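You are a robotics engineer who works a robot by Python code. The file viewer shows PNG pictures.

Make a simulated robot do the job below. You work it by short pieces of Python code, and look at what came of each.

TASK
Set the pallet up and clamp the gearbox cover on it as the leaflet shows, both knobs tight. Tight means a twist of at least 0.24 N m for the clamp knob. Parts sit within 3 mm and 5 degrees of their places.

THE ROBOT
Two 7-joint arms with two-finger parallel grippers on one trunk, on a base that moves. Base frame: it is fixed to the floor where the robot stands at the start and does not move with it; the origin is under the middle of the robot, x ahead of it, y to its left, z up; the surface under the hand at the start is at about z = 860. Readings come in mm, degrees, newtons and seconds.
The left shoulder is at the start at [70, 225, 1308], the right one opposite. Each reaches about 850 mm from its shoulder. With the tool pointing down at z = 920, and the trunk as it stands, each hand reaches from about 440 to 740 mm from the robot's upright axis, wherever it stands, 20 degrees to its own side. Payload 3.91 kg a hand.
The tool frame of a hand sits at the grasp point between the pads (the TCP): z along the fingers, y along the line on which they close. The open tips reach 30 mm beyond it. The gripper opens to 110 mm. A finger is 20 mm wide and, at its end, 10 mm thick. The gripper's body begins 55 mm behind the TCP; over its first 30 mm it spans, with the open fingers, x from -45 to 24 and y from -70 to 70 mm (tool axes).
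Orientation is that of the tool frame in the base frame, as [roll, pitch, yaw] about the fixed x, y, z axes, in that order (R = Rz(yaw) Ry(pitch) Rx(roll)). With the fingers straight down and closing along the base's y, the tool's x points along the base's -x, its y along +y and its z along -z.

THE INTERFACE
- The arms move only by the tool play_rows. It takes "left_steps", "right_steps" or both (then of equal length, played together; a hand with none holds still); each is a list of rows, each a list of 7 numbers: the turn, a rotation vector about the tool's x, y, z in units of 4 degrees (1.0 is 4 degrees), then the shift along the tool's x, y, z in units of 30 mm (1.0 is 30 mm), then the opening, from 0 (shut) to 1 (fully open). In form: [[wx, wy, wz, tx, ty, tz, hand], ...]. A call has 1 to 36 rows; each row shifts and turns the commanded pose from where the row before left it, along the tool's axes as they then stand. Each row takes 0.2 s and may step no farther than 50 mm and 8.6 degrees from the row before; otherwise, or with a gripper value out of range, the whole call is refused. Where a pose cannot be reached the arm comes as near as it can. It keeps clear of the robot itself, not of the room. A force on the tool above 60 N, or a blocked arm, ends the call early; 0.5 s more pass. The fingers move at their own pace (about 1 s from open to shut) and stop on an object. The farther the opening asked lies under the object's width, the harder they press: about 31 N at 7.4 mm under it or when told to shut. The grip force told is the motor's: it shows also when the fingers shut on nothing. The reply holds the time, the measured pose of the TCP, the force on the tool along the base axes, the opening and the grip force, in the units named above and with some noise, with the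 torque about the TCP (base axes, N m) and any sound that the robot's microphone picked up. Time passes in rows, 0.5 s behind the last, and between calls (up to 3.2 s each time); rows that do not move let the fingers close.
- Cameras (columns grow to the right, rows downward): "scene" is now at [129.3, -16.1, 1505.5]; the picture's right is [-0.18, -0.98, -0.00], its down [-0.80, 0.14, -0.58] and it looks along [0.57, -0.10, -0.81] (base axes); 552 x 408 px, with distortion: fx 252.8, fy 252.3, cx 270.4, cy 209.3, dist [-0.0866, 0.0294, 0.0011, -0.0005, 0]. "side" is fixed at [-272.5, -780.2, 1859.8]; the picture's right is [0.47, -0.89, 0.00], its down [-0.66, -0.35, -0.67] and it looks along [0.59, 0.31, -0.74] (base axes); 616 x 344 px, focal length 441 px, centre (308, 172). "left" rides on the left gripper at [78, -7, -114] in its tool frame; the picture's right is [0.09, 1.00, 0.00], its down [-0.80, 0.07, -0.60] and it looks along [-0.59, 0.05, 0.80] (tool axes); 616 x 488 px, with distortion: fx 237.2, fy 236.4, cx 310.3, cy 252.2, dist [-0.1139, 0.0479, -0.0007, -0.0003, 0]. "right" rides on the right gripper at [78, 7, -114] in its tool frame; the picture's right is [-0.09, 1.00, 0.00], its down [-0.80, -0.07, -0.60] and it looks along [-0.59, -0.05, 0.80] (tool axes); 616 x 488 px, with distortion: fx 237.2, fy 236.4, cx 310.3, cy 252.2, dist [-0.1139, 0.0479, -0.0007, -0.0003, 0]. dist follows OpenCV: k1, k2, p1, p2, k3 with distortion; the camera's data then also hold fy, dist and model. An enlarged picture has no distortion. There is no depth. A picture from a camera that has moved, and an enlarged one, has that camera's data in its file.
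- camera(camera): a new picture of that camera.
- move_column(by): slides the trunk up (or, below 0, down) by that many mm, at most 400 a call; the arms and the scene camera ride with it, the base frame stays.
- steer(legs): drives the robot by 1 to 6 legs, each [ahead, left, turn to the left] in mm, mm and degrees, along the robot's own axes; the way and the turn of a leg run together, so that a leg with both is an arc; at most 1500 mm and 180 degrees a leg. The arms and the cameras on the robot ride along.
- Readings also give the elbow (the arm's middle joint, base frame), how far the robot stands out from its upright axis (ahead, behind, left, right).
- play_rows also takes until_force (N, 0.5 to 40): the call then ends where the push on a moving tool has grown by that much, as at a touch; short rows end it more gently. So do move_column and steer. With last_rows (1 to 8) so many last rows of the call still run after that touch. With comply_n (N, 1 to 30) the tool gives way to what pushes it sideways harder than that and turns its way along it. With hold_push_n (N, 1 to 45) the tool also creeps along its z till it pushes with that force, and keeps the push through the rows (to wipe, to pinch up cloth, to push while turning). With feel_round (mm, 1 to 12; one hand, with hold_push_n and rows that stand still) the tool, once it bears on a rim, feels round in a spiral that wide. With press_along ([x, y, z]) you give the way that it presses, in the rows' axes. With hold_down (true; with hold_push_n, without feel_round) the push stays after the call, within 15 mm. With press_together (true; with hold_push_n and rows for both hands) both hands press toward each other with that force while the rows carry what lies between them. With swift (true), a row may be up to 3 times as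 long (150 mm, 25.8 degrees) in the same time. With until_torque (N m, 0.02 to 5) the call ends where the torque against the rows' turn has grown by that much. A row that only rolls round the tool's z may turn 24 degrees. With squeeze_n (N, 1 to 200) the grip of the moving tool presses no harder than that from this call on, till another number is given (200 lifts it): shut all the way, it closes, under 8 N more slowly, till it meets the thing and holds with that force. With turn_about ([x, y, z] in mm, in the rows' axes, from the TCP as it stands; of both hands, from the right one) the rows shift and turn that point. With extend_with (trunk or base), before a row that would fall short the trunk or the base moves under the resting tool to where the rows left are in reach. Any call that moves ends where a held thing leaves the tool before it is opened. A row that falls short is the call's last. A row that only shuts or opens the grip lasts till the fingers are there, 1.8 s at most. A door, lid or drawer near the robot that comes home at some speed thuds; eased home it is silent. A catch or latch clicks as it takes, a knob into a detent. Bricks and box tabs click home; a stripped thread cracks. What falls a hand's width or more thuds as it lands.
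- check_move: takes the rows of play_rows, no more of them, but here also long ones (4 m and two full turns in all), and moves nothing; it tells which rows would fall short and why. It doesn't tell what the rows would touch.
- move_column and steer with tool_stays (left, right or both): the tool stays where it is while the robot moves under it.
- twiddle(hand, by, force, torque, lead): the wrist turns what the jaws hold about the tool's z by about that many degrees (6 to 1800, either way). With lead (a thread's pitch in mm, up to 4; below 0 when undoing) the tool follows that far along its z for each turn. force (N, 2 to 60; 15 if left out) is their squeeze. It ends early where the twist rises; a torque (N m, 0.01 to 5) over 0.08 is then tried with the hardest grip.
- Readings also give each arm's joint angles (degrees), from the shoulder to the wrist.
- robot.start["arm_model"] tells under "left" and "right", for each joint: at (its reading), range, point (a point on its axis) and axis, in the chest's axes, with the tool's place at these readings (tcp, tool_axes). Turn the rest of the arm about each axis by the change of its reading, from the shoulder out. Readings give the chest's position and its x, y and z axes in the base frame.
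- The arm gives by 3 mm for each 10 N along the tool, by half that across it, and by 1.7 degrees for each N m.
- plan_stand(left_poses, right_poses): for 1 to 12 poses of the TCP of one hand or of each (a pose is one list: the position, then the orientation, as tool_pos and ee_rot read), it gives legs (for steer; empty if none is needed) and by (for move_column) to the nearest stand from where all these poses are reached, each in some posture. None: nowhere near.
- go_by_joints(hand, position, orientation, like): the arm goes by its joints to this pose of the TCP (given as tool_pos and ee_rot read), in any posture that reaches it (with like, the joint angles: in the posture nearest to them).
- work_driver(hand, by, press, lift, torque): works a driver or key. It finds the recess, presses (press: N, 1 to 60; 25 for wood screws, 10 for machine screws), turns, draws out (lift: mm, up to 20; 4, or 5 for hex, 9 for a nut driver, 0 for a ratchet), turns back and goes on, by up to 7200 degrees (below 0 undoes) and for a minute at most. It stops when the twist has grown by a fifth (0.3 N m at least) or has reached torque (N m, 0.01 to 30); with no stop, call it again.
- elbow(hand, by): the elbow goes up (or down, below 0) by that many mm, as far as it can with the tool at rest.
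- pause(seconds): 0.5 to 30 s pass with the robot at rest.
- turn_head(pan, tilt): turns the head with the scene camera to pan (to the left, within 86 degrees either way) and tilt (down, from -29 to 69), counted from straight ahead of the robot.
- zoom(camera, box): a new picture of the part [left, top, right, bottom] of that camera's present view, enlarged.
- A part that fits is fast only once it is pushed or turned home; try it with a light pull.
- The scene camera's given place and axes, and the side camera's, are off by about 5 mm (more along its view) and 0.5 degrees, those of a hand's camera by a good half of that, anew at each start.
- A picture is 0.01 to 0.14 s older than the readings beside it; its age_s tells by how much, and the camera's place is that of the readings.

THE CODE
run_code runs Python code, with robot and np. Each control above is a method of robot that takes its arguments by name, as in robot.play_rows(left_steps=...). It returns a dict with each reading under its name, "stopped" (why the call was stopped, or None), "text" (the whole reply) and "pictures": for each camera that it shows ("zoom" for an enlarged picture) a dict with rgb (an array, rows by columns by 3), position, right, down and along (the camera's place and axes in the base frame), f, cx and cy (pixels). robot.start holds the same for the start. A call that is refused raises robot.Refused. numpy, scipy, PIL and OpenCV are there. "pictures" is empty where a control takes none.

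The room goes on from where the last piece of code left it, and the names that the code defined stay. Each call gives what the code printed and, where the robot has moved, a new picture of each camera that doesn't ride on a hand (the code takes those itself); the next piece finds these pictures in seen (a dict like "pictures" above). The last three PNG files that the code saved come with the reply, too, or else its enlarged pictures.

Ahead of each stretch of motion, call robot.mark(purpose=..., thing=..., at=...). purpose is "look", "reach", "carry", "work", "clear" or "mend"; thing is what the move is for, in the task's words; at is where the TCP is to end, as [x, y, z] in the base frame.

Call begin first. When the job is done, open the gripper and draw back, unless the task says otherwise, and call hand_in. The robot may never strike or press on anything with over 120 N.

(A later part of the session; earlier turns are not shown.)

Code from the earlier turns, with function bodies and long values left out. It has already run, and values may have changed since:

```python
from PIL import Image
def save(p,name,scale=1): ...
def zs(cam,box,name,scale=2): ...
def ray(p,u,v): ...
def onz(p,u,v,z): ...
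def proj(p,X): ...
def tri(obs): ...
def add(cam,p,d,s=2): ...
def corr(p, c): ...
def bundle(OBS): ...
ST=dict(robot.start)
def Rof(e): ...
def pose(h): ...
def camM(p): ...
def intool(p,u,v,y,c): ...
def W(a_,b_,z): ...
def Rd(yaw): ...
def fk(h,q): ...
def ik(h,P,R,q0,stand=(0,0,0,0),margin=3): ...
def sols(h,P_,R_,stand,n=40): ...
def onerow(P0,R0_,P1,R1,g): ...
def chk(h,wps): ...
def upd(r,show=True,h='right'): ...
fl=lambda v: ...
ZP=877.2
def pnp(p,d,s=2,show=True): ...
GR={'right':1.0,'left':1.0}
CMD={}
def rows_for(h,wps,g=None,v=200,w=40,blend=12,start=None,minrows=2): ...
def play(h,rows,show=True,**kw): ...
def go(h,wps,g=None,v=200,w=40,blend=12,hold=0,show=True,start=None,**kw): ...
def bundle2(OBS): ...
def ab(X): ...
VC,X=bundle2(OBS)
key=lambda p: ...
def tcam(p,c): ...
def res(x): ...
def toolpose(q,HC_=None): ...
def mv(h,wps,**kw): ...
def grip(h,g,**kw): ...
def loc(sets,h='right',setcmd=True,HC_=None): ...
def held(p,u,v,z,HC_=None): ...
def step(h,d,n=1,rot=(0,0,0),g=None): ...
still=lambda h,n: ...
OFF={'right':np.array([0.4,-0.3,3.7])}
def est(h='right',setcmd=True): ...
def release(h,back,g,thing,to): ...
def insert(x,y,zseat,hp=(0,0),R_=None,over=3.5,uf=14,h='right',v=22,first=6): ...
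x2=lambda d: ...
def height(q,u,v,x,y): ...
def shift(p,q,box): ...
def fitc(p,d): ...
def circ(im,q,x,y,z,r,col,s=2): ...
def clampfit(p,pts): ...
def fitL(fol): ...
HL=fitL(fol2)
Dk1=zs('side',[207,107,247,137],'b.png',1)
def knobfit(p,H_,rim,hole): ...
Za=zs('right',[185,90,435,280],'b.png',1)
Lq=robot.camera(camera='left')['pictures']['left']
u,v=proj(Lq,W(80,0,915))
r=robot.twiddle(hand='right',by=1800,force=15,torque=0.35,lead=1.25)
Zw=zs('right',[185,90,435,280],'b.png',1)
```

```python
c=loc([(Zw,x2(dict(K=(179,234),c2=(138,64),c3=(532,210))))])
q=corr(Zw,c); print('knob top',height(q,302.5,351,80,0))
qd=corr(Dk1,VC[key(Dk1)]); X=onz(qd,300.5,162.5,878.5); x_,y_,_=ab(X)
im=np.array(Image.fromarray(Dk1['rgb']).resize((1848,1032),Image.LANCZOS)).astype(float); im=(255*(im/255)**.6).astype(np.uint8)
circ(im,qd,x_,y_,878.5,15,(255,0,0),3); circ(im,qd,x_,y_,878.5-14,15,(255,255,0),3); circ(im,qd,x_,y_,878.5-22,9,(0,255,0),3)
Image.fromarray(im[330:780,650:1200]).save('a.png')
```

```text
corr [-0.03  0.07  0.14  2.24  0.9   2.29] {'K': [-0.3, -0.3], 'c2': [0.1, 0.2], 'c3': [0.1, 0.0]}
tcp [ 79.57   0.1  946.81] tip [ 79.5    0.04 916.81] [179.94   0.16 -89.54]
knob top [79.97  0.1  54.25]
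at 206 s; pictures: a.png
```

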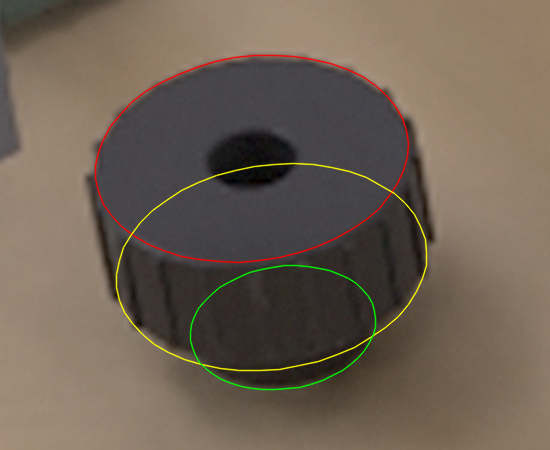

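```python
CMD['right']=(pose('right')[0]-OFF['right'],pose('right')[1])
robot.mark(purpose='clear',thing='clamp knob',at=[305.,-490.,1050.])
mv('right',[(W(80,0,1000),None),(np.array([305,-490,1046.]),None)],v=150,blend=10)
robot.mark(purpose='carry',thing='second clamp knob',at=fl(W(-80,0,957)))
r=robot.steer(legs=[[0,0,-45]]); upd(r,h='left'); print(r['robot x, y, heading'])
Zw=zs('left',[185,70,445,270],'a.png',2)
```

```text
stop: None | t 207.7 pos [ 305.9 -491.1 1049. ] ab [ 73.4 -24.4] rot [-179.9, 0.3, -89.5] F [0.6, 0.1, -0.2] T [0.0, 0.03, -0.03] w 0.0 24.3 q [24.9, 116.1, -42.4, 118.3, -65.4, 13.8, 15.9]
    {"right joints allow a turn about the tool's z of": [160.0, -200.0]}
   err [ 0.9 -1.1  3. ]
stop: None | t 210.2 pos [ 390.5 -361.2 1011.8] ab [-79.21   2.8 ] rot [179.9, 0.2, -135.2] F [-0.4, 0.3, 0.1] T [0.05, -0.02, -0.04] w 30.1 30.6 q [102.2, 7.7, -115.1, 76.3, -70.0, 17.1, -111.2]
[-2.9, 0.3, -45.0]
at 210 s; pictures: scene, side, a.png
```

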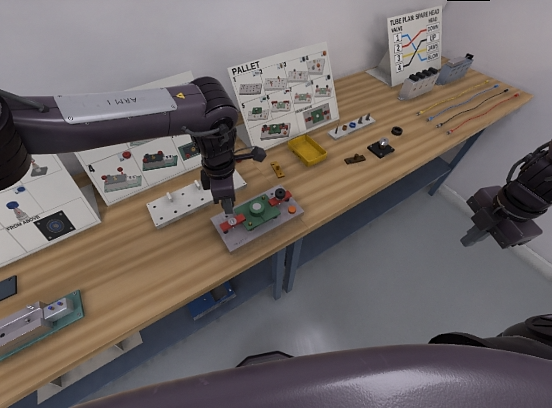

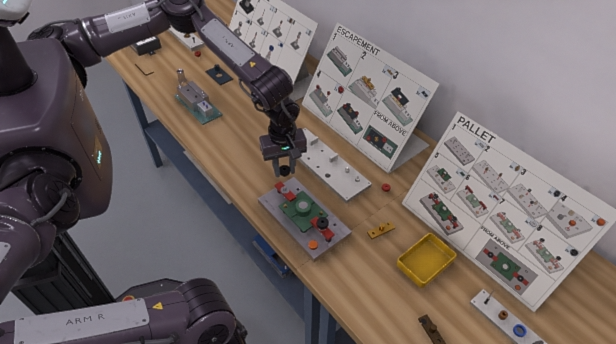

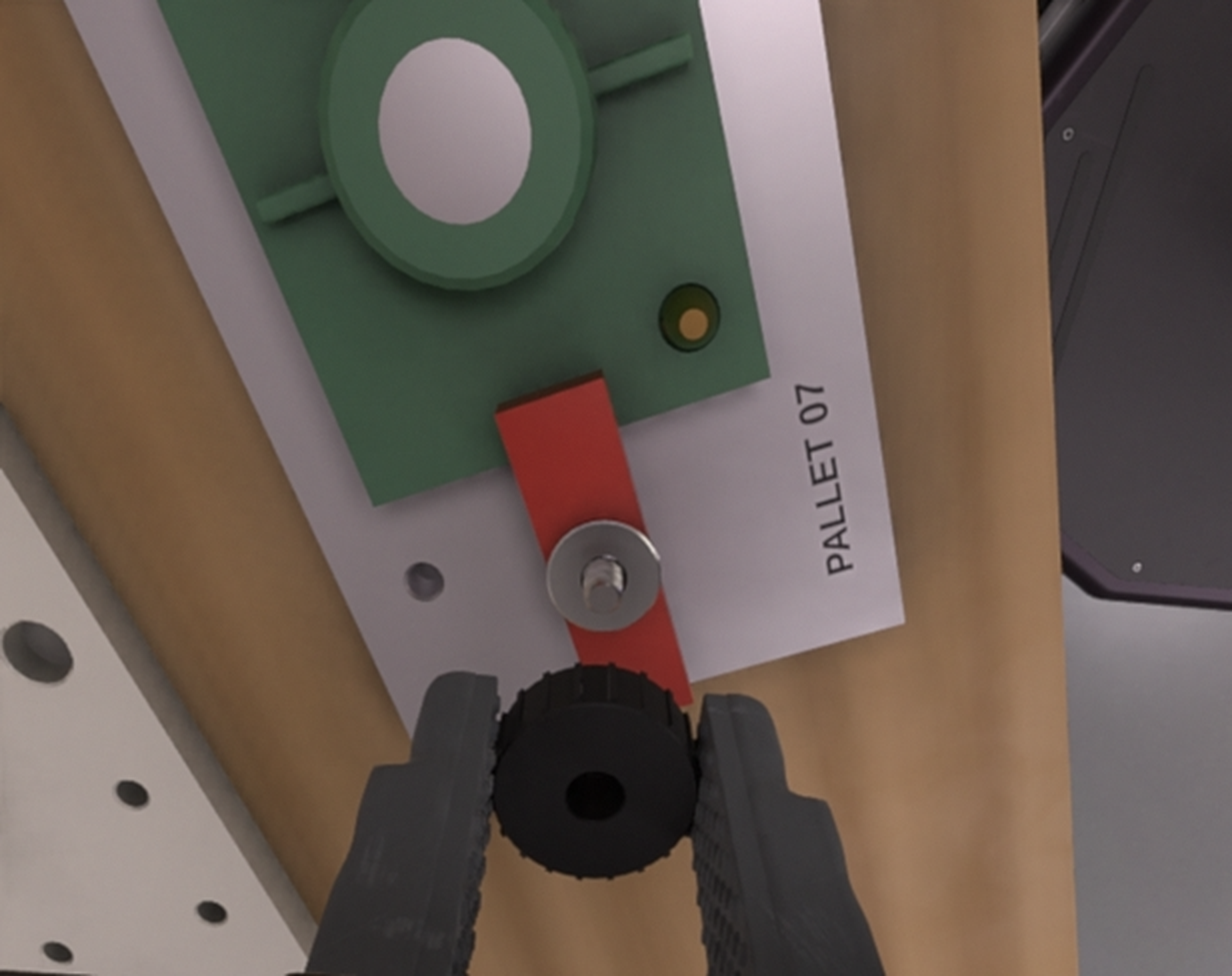

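```python
c=loc([(Zw,dict(A=(425,582),c4=(905,623),pE=(693,324),t5=(38,653),t4=(132,794),t3=(212,912),s1=(602,596)))],h='left',HC_=HL)
zs('side',[250,170,360,265],'b.png',1)
RL2=Rd(355)
wl=[(W(-80,0,966),RL2)]
rl=rows_for('left',wl,v=100,w=42,start=CMD['left']); rr=[[0,0,0,0,0,0,1.]]*len(rl)
t=robot.check_move(left_steps=rl)['text']; print(len(rl),t)
if t.startswith('every'):
    r=robot.play_rows(left_steps=rl,right_steps=rr); upd(r,h='left'); CMD['left']=wl[-1]; GR['right']=1.
    Zw=zs('left',[150,90,470,280],'a.png',2)
```

```text
corr [ 0.15 -0.32 -0.17  0.74 -3.33 -0.09] {'A': [-0.4, -0.2], 'c4': [-0.5, -0.1], 'pE': [0.1, -0.2], 't5': [0.1, 0.0], 't4': [0.2, -0.1], 't3': [-0.1, 0.2], 's1': [0.2, 1.0]}
tcp [ -79.99    1.34 1008.67] tip [-80.03   1.39 978.67] [-179.94    0.12 -135.35]
17 every row is in reach
stop: None | t 214.0 pos [ 388.  -360.7  970.2] ab [-78.7   0.3] rot [-179.5, 0.0, -4.7] F [0.6, -0.2, 0.0] T [0.0, 0.03, 0.02] w 30.1 31.0 q [93.9, 7.8, -111.0, 72.2, -71.9, 9.8, 15.7]
    {"left joints allow a turn about the tool's z of": [210.0, -160.0], "right joints allow a turn about the tool's z of": [160.0, -200.0]}
at 214 s; pictures: scene, side, b.png, a.png
```

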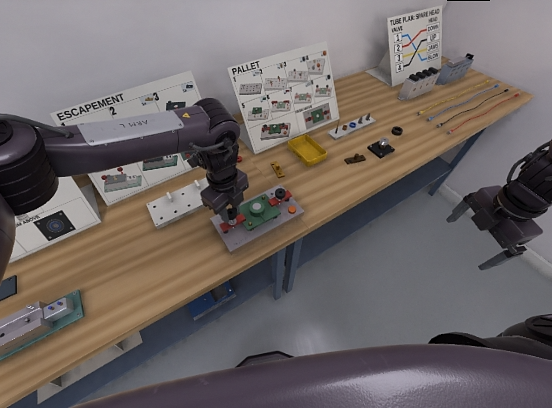

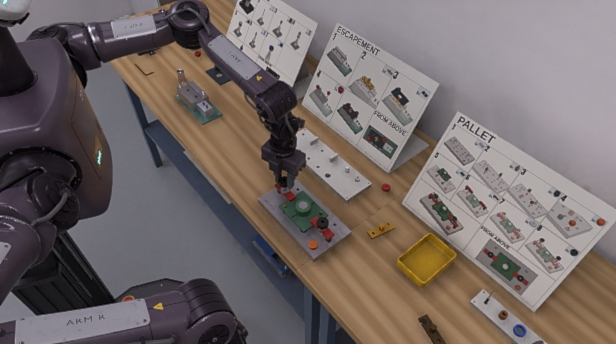

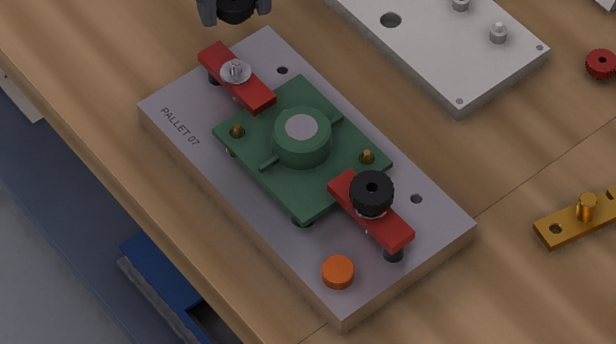

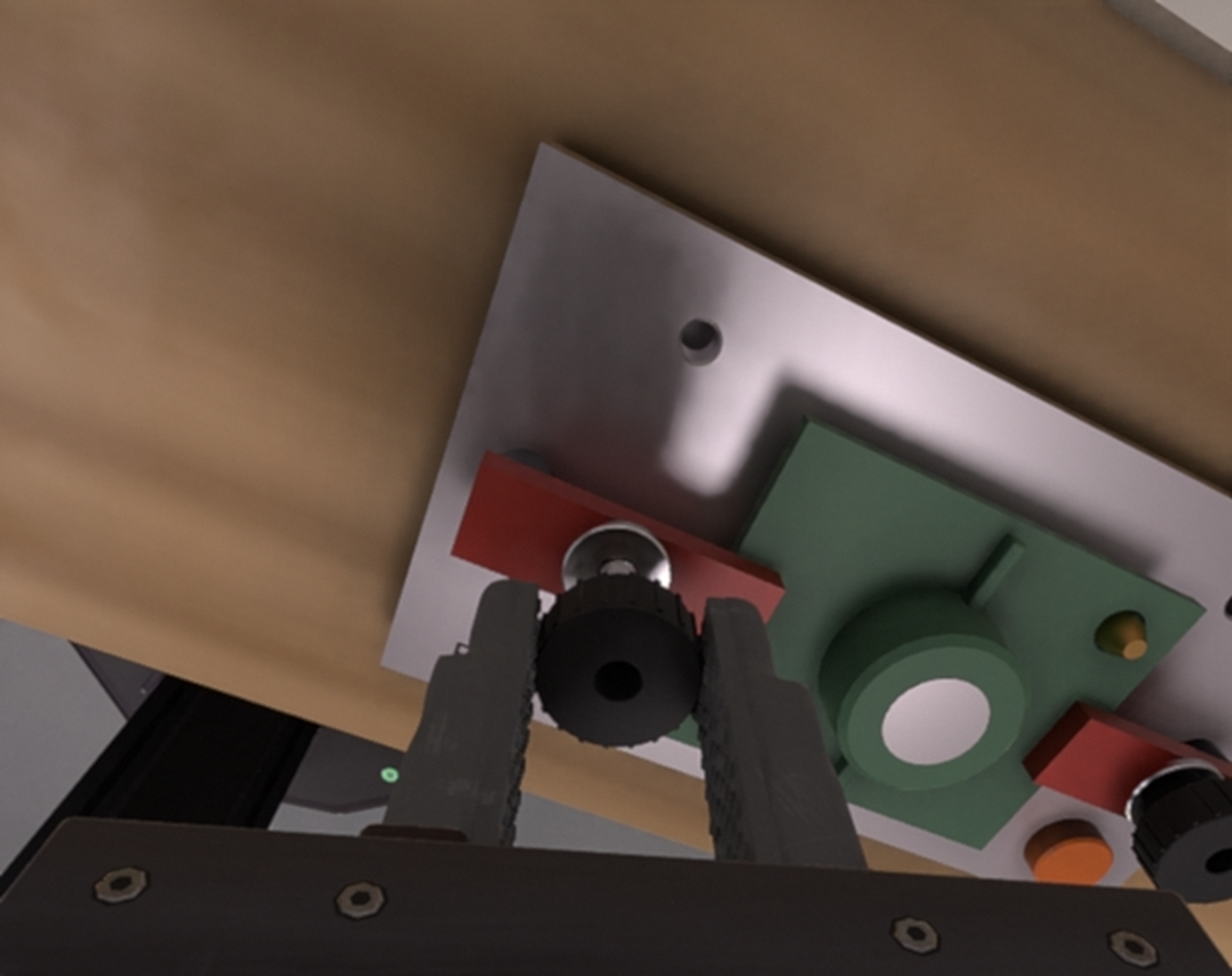

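```python
c=loc([(Zw,dict(A=(700,342),c1=(540,142),c4=(381,665),pH=(1134,650)))],h='left',HC_=HL)
hp=held(Zw,618,681,14.7,HL); print(hp)
tgt=ab(W(-80,0,0)-RL2@[hp[0],0,0])[:2]; d=ab(CMD['left'][0])[:2]-tgt
r=insert(-80+.15*d[0],.15*d[1],ZP+54+14.7,hp=(hp[0],0),R_=RL2,first=4,over=0,v=15,uf=5,h='left')
Za=zs('left',[150,90,470,280],'a.png',1)
zs('side',[268,172,303,202],'b.png',1)
```

```text
corr [-0.02 -0.16  0.02 -0.82 -3.62 -0.55] {'A': [-0.0, 0.2], 'c1': [0.1, 0.1], 'c4': [-0.5, -0.2], 'pH': [0.1, -0.2]}
tcp [-79.59   0.79 965.87] tip [-79.85   0.66 935.88] [-179.45    0.09   -4.9 ]
[-1.17 -0.09 14.7 ]
stop: stopped in row 7 (left hand): the force on the tool changed by as much as was asked; the commanded pose now lies on the row's line, as far along as the tool got | t 216.0 pos [ 388.9 -359.3  956.1] ab [-80.34   0.58] rot [179.8, -0.1, -4.8] F [0.0, -0.8, -0.4] T [0.03, 0.01, 0.02] w 30.1 31.1 q [92.4, 8.2, -111.4, 72.2, -70.1, 8.4, 15.4]
    {"left joints allow a turn about the tool's z of": [210.0, -160.0], 'stopped in row 7 (left hand)': "the force on the tool changed by as much as was asked; the commanded pose now lies on the row's line, as far along as the tool got"}
   err [-0.41  0.27 10.2 ]
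above seat 6.499999999999886
at 216 s; pictures: scene, side, a.png, b.png
```

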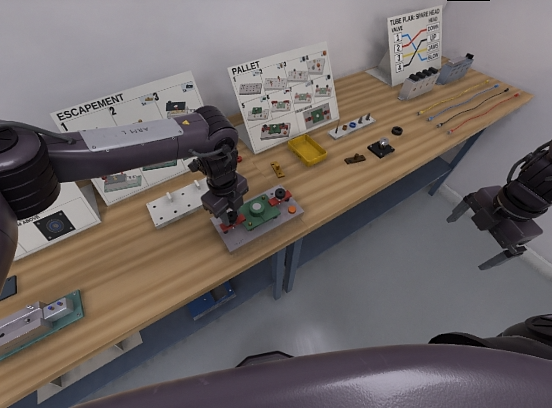

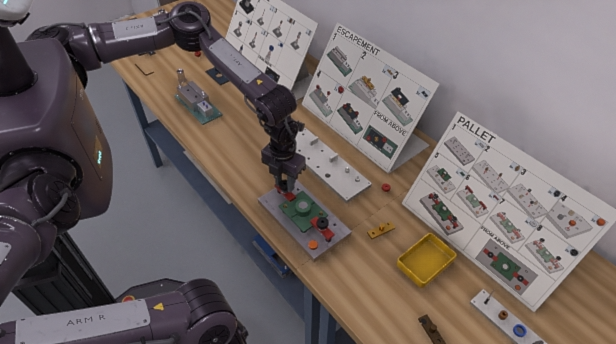

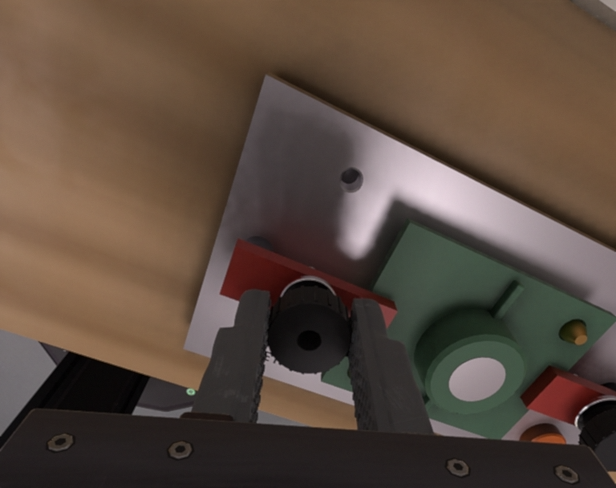

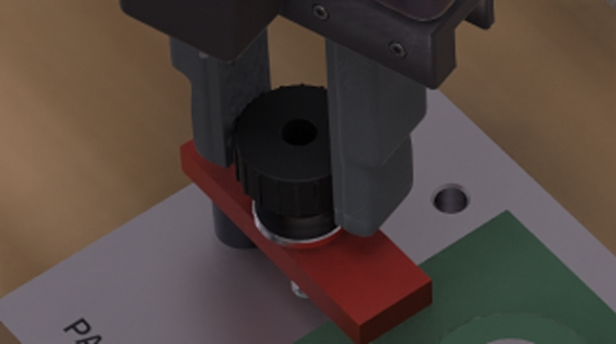

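```python
robot.mark(purpose='work',thing='second clamp knob',at=fl(W(-80,0,950)))
rows=step('left',(0,0,0),1,rot=(0,0,8))+step('left',(0,0,0),8,rot=(0,0,160))+step('left',(-.7,0,0),1,rot=(0,0,7))+still('left',2)
try:
    r=play('left',rows,hold_push_n=4,until_torque=0.2,turn_about=[-0.9,0,0])
except robot.Refused as e:
    print(e)
    rows=step('left',(-.8,0,0),1,rot=(0,0,8))+step('left',(0,0,0),8,rot=(0,0,167))+still('left',2)
    r=play('left',rows,hold_push_n=4,until_torque=0.2)
Zw=zs('left',[150,90,470,280],'a.png',2)
```

```text
stop: None | t 218.8 pos [ 386.9 -359.4  954. ] ab [-79.47  -1.22] rot [-179.7, -0.1, 179.8] F [0.1, -0.5, 1.9] T [0.0, 0.01, 0.0] w 30.1 30.9 q [111.3, -4.2, -144.0, 80.2, -36.6, 28.9, -136.7]
    {'left_mean force': [-0.55, 0.38, 3.94], 'right_mean force': [-0.04, 0.29, 0.14], "left joints allow a turn about the tool's z of": [30.0, -340.0]}
at 219 s; pictures: scene, side, a.png
```

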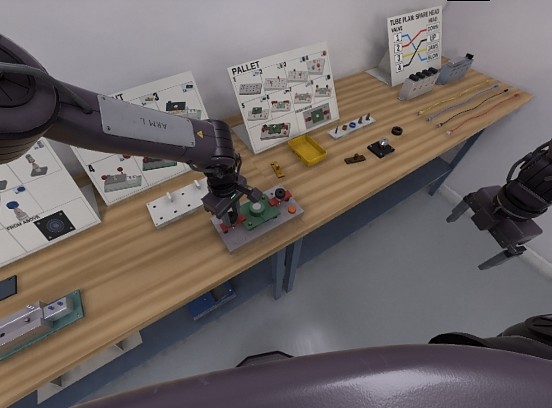

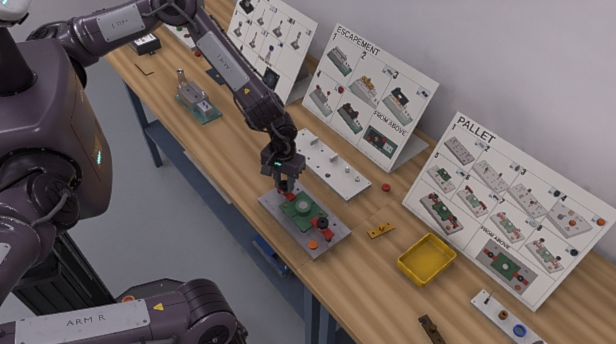

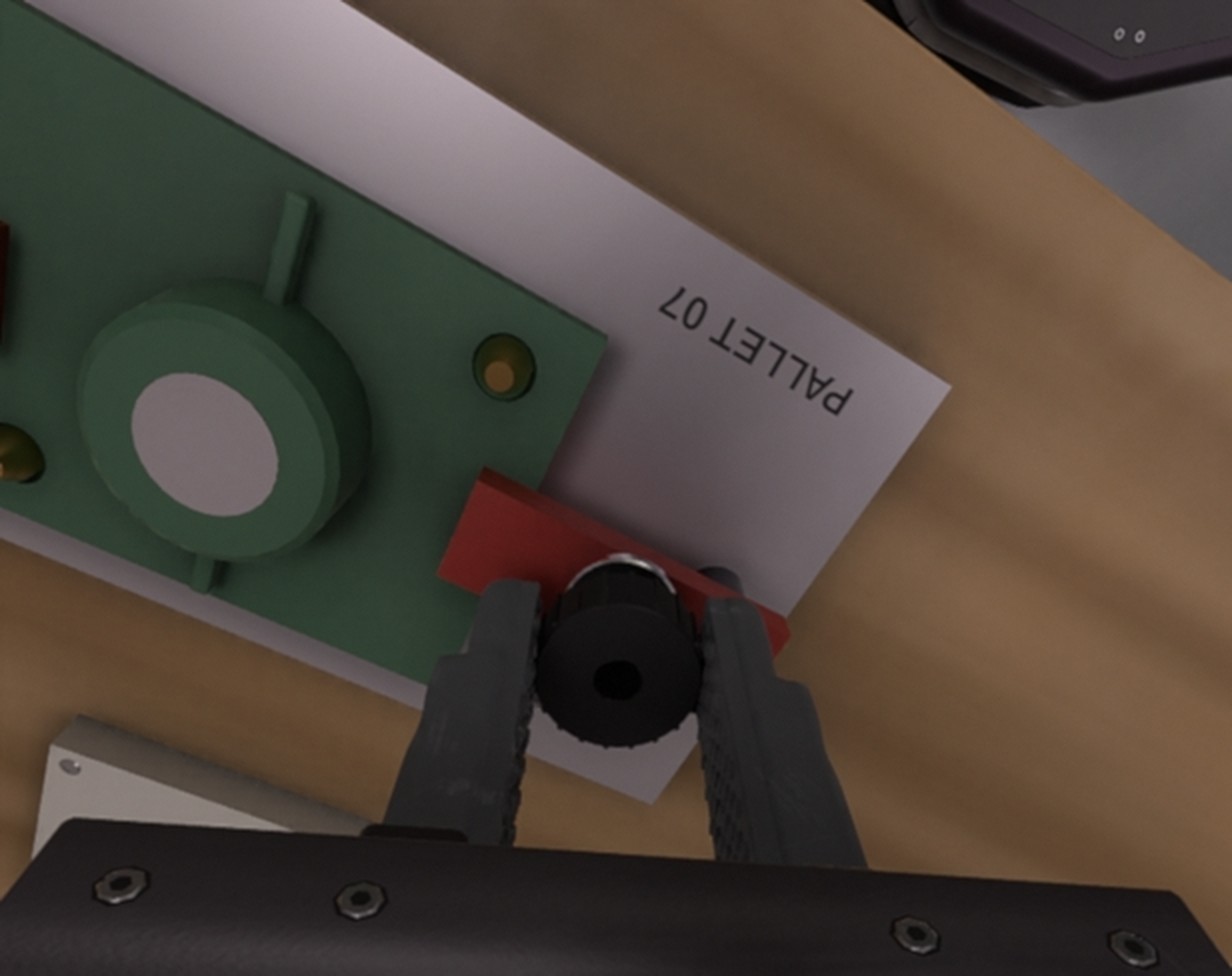

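```python
r=robot.twiddle(hand='left',by=1800,force=15,torque=0.35,lead=1.25); upd(r,h='left'); print(r['text'][-150:]); GR['left']=ST['left_width']/110
zs('side',[268,172,303,202],'b.png',1)
Zw=zs('left',[150,90,470,280],'a.png',2)
```

```text
stop: the twist at the wrist rose to the torque asked for | t 287.6 pos [ 389.4 -360.3  951.8] ab [-79.61   1.43] rot [-179.8, -0.7, 47.1] F [-0.2, 0.3, 0.3] T [0.0, -0.02, 0.01] w 47.5 0.1 q [79.0, 9.3, -89.9, 65.5, -84.3, -9.6, 58.0]
    {'left_mean force': [-0.04, 0.81, -0.43], 'right_mean force': [-0.43, -0.07, 0.22], 'fingers rolled': 1332.0, 'strokes': 11}
 [0.0012, -0.0041, 1.0]]
head pan, tilt: [-10.2, 54.3]
fingers rolled: 1332.0
strokes: 11
stopped: the twist at the wrist rose to the torque asked for
at 288 s; pictures: scene, side, b.png, a.png
```

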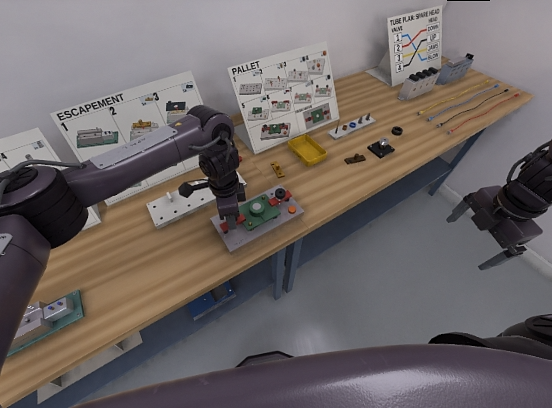

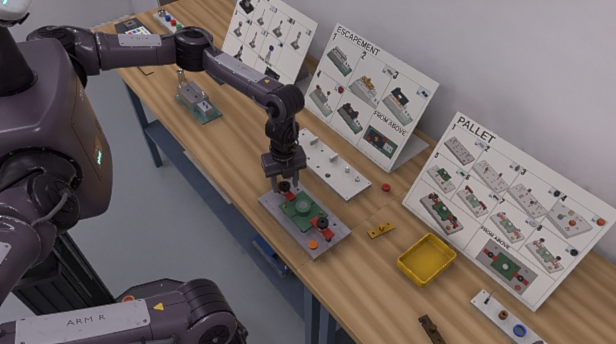

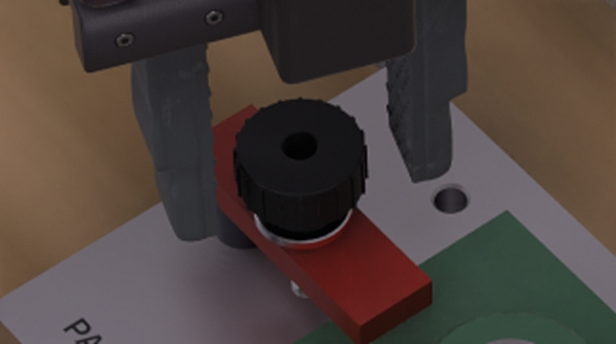

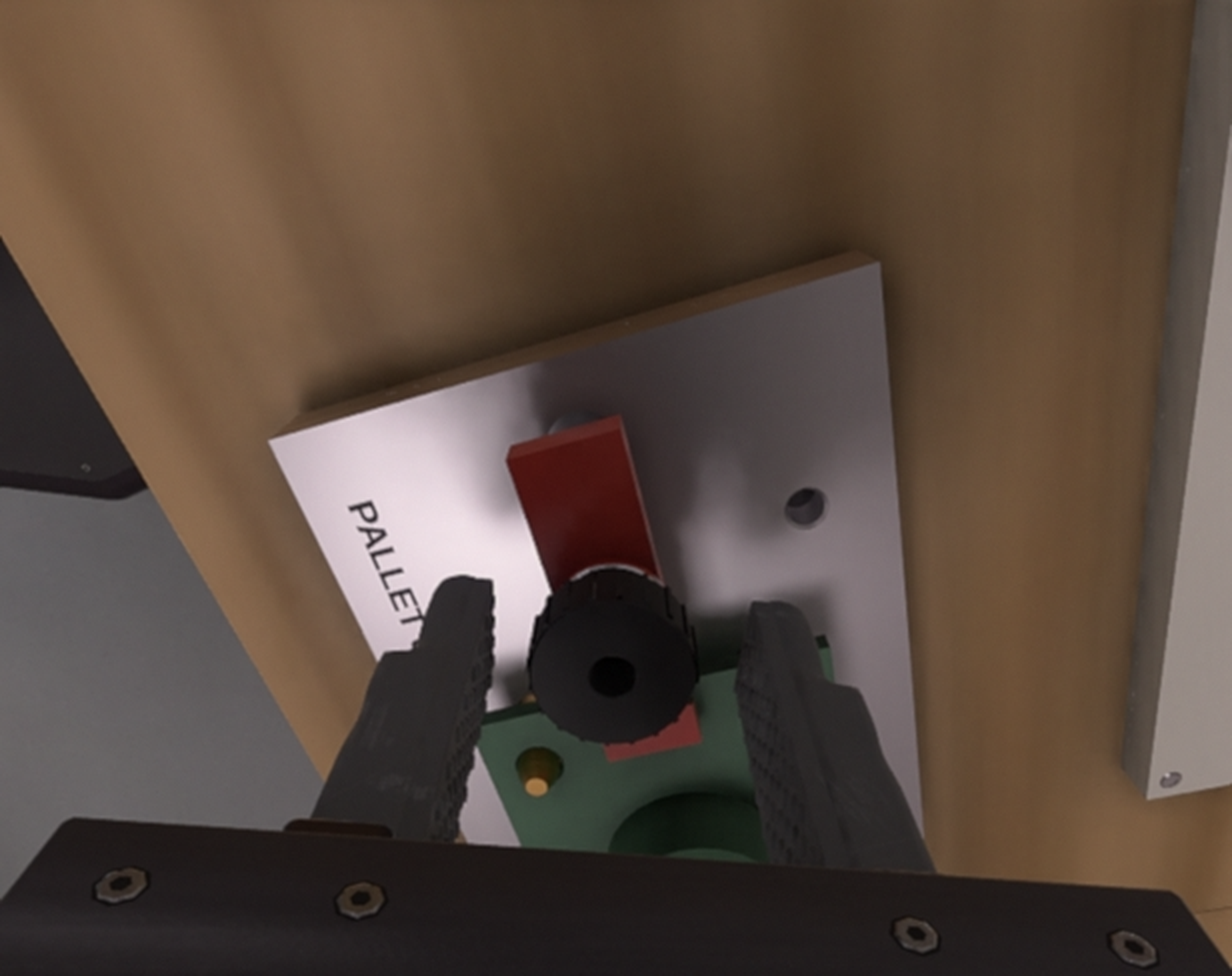

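```python
c=loc([(Zw,dict(A=(806,508),c1=(880,262),c4=(269,441),pE=(536,786),tnr=(1170,780)))],h='left',HC_=HL)
hh=height(corr(Zw,c),612/2,677/2,-80,0); print('knob top',hh)
if hh[2]<55.3:
    wl=[(W(-80,0,1000),None),(W(-150,20,1080),None)]
    rl=rows_for('left',wl,g=110,v=140,start=CMD['left']); t=robot.check_move(left_steps=rl)['text']; print(t)
    if t.startswith('every'):
        robot.mark(purpose='clear',thing='second clamp knob',at=fl(W(-150,20,1084)))
        play('left',rl)
Df=zs('side',[250,170,360,265],'a.png',2)
Sf=zs('scene',[205,178,310,258],'b.png',2)
```

```text
corr [ 0.04 -0.1  -0.05 -0.29 -3.51 -2.39] {'A': [0.3, 0.2], 'c1': [-0.3, 0.0], 'c4': [0.1, -0.6], 'pE': [-0.0, 0.4], 'tnr': [0.0, -0.2]}
tcp [-80.49   1.29 947.53] tip [-80.88   1.37 917.54] [-179.88   -0.76   46.89]
knob top [-80.05  -0.18  54.48]
every row is in reach
stop: None | t 289.5 pos [ 433.5 -302.2 1082.2] ab [-150.32   19.36] rot [-179.8, -0.7, 47.0] F [0.7, 0.4, -0.2] T [-0.01, 0.0, 0.01] w 109.8 0.1 q [111.2, 21.2, -112.8, 88.4, -76.3, 19.8, 67.7]
    {"left joints allow a turn about the tool's z of": [260.0, -100.0]}
at 289 s; pictures: scene, side, a.png, b.png
```

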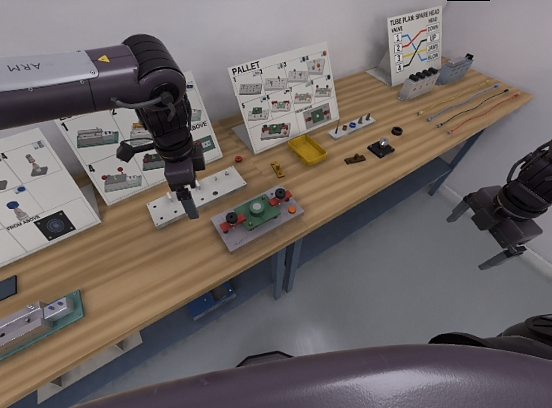

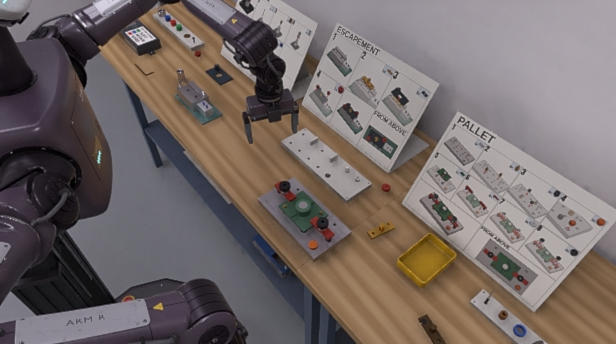

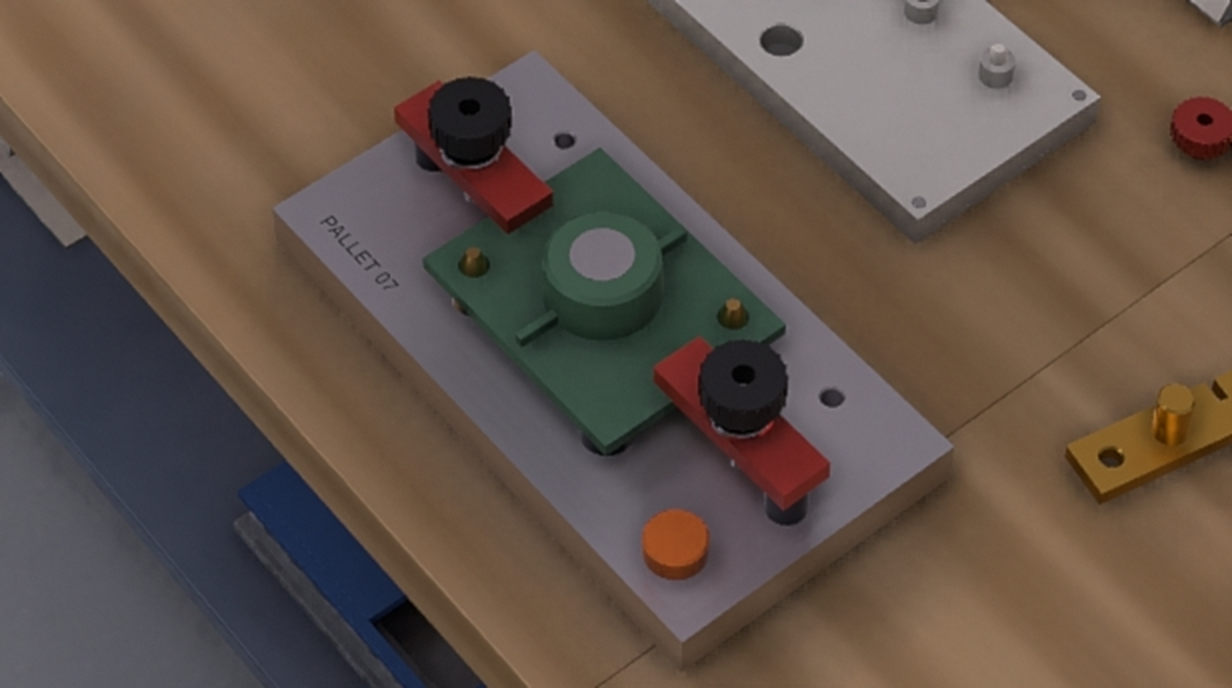

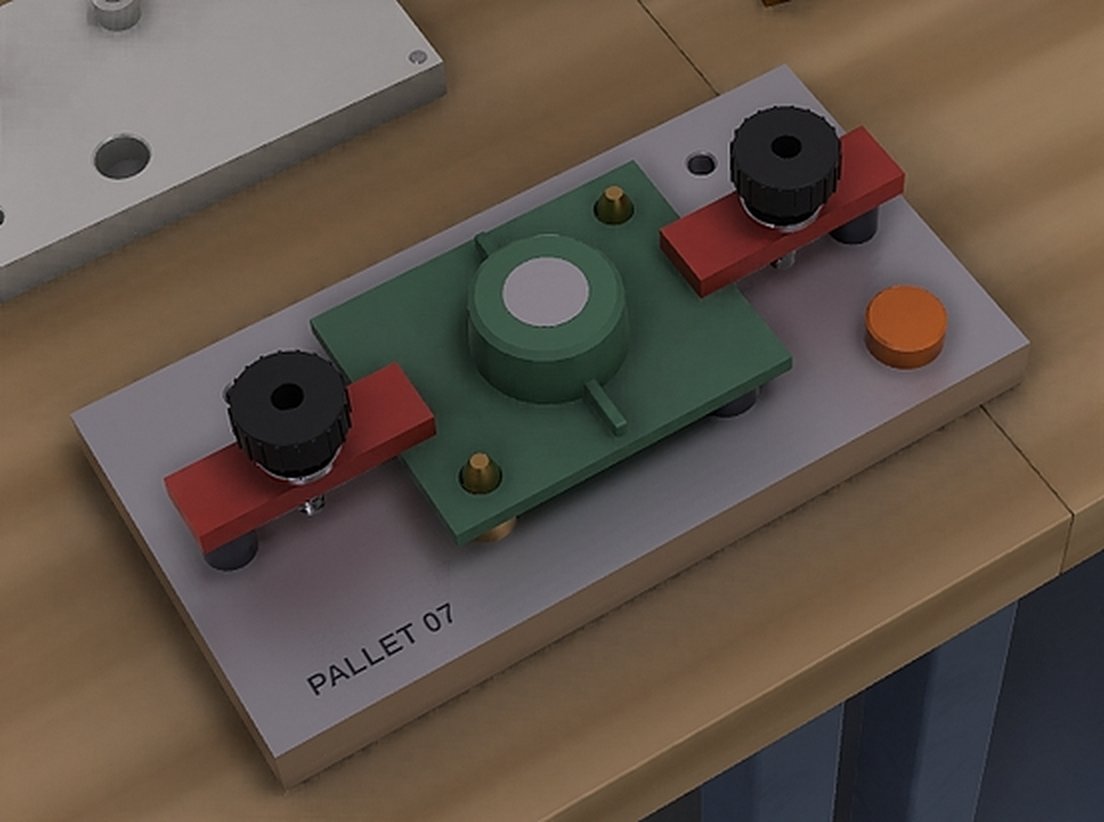

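```python
qd=fitc(Df,dict(A=(564,141),K=(832,397),c1=(534,51),c2=(952,450),c3=(682,642),c4=(274,209)))
qs=fitc(Sf,dict(K=(701,164),c1=(71,413),c2=(784,65),c3=(1030,343),c4=(275,757)))
for n_,d_,s_ in [('knob L',(469,107),(286,396)),('knob R',(743,374),(786,146)),('cover',(602,254),(545,291)),('pin E',(472,252),(479,460)),('pin H',(733,303),(615,191)),('plug',(676,538),(907,318)),('clamp L heel',(394,107),(202,539)),('clamp L nose',(510,215),(436,415)),('clamp R nose',(654,368),(699,279)),('clamp R heel',(784,491),(906,174))]:
    X,e=tri([(qd,d_[0]/2,d_[1]/2),(qs,s_[0]/2,s_[1]/2)]); print(n_,ab(X)-[0,0,ZP],e)
print(ST['left_width'],ST['right_width'])
```

```text
[ 0.41  0.02 -0.49  0.44  0.43  0.15  0.36 -1.1  -0.26  0.51 -0.42 -0.  ]
[-0.1  -0.06 -0.08  0.21  0.55 -0.24 -0.57  0.23  0.21 -0.14]
knob L [-80.36  -0.05  54.62] [0.2, 0.2]
knob R [79.83 -0.05 54.99] [0.1, 0.1]
cover [-0.54  0.45 43.11] [0.0, 0.0]
pin E [-40.42 -30.22  29.31] [0.0, 0.0]
pin H [39.98 29.88 29.8 ] [0.2, 0.2]
plug [ 95.34 -43.16   9.75] [0.2, 0.2]
clamp L heel [-115.67  -11.63   29.81] [0.6, 0.6]
clamp L nose [-43.62 -10.58  31.11] [1.3, 1.3]
clamp R nose [ 43.68 -10.74  29.16] [0.2, 0.2]
clamp R heel [115.24 -11.15  31.43] [1.0, 1.0]
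109.8 109.2
at 289 s; pictures: none, as the robot has not moved
```

Request:
hand_in()

```text
Handed in.
```

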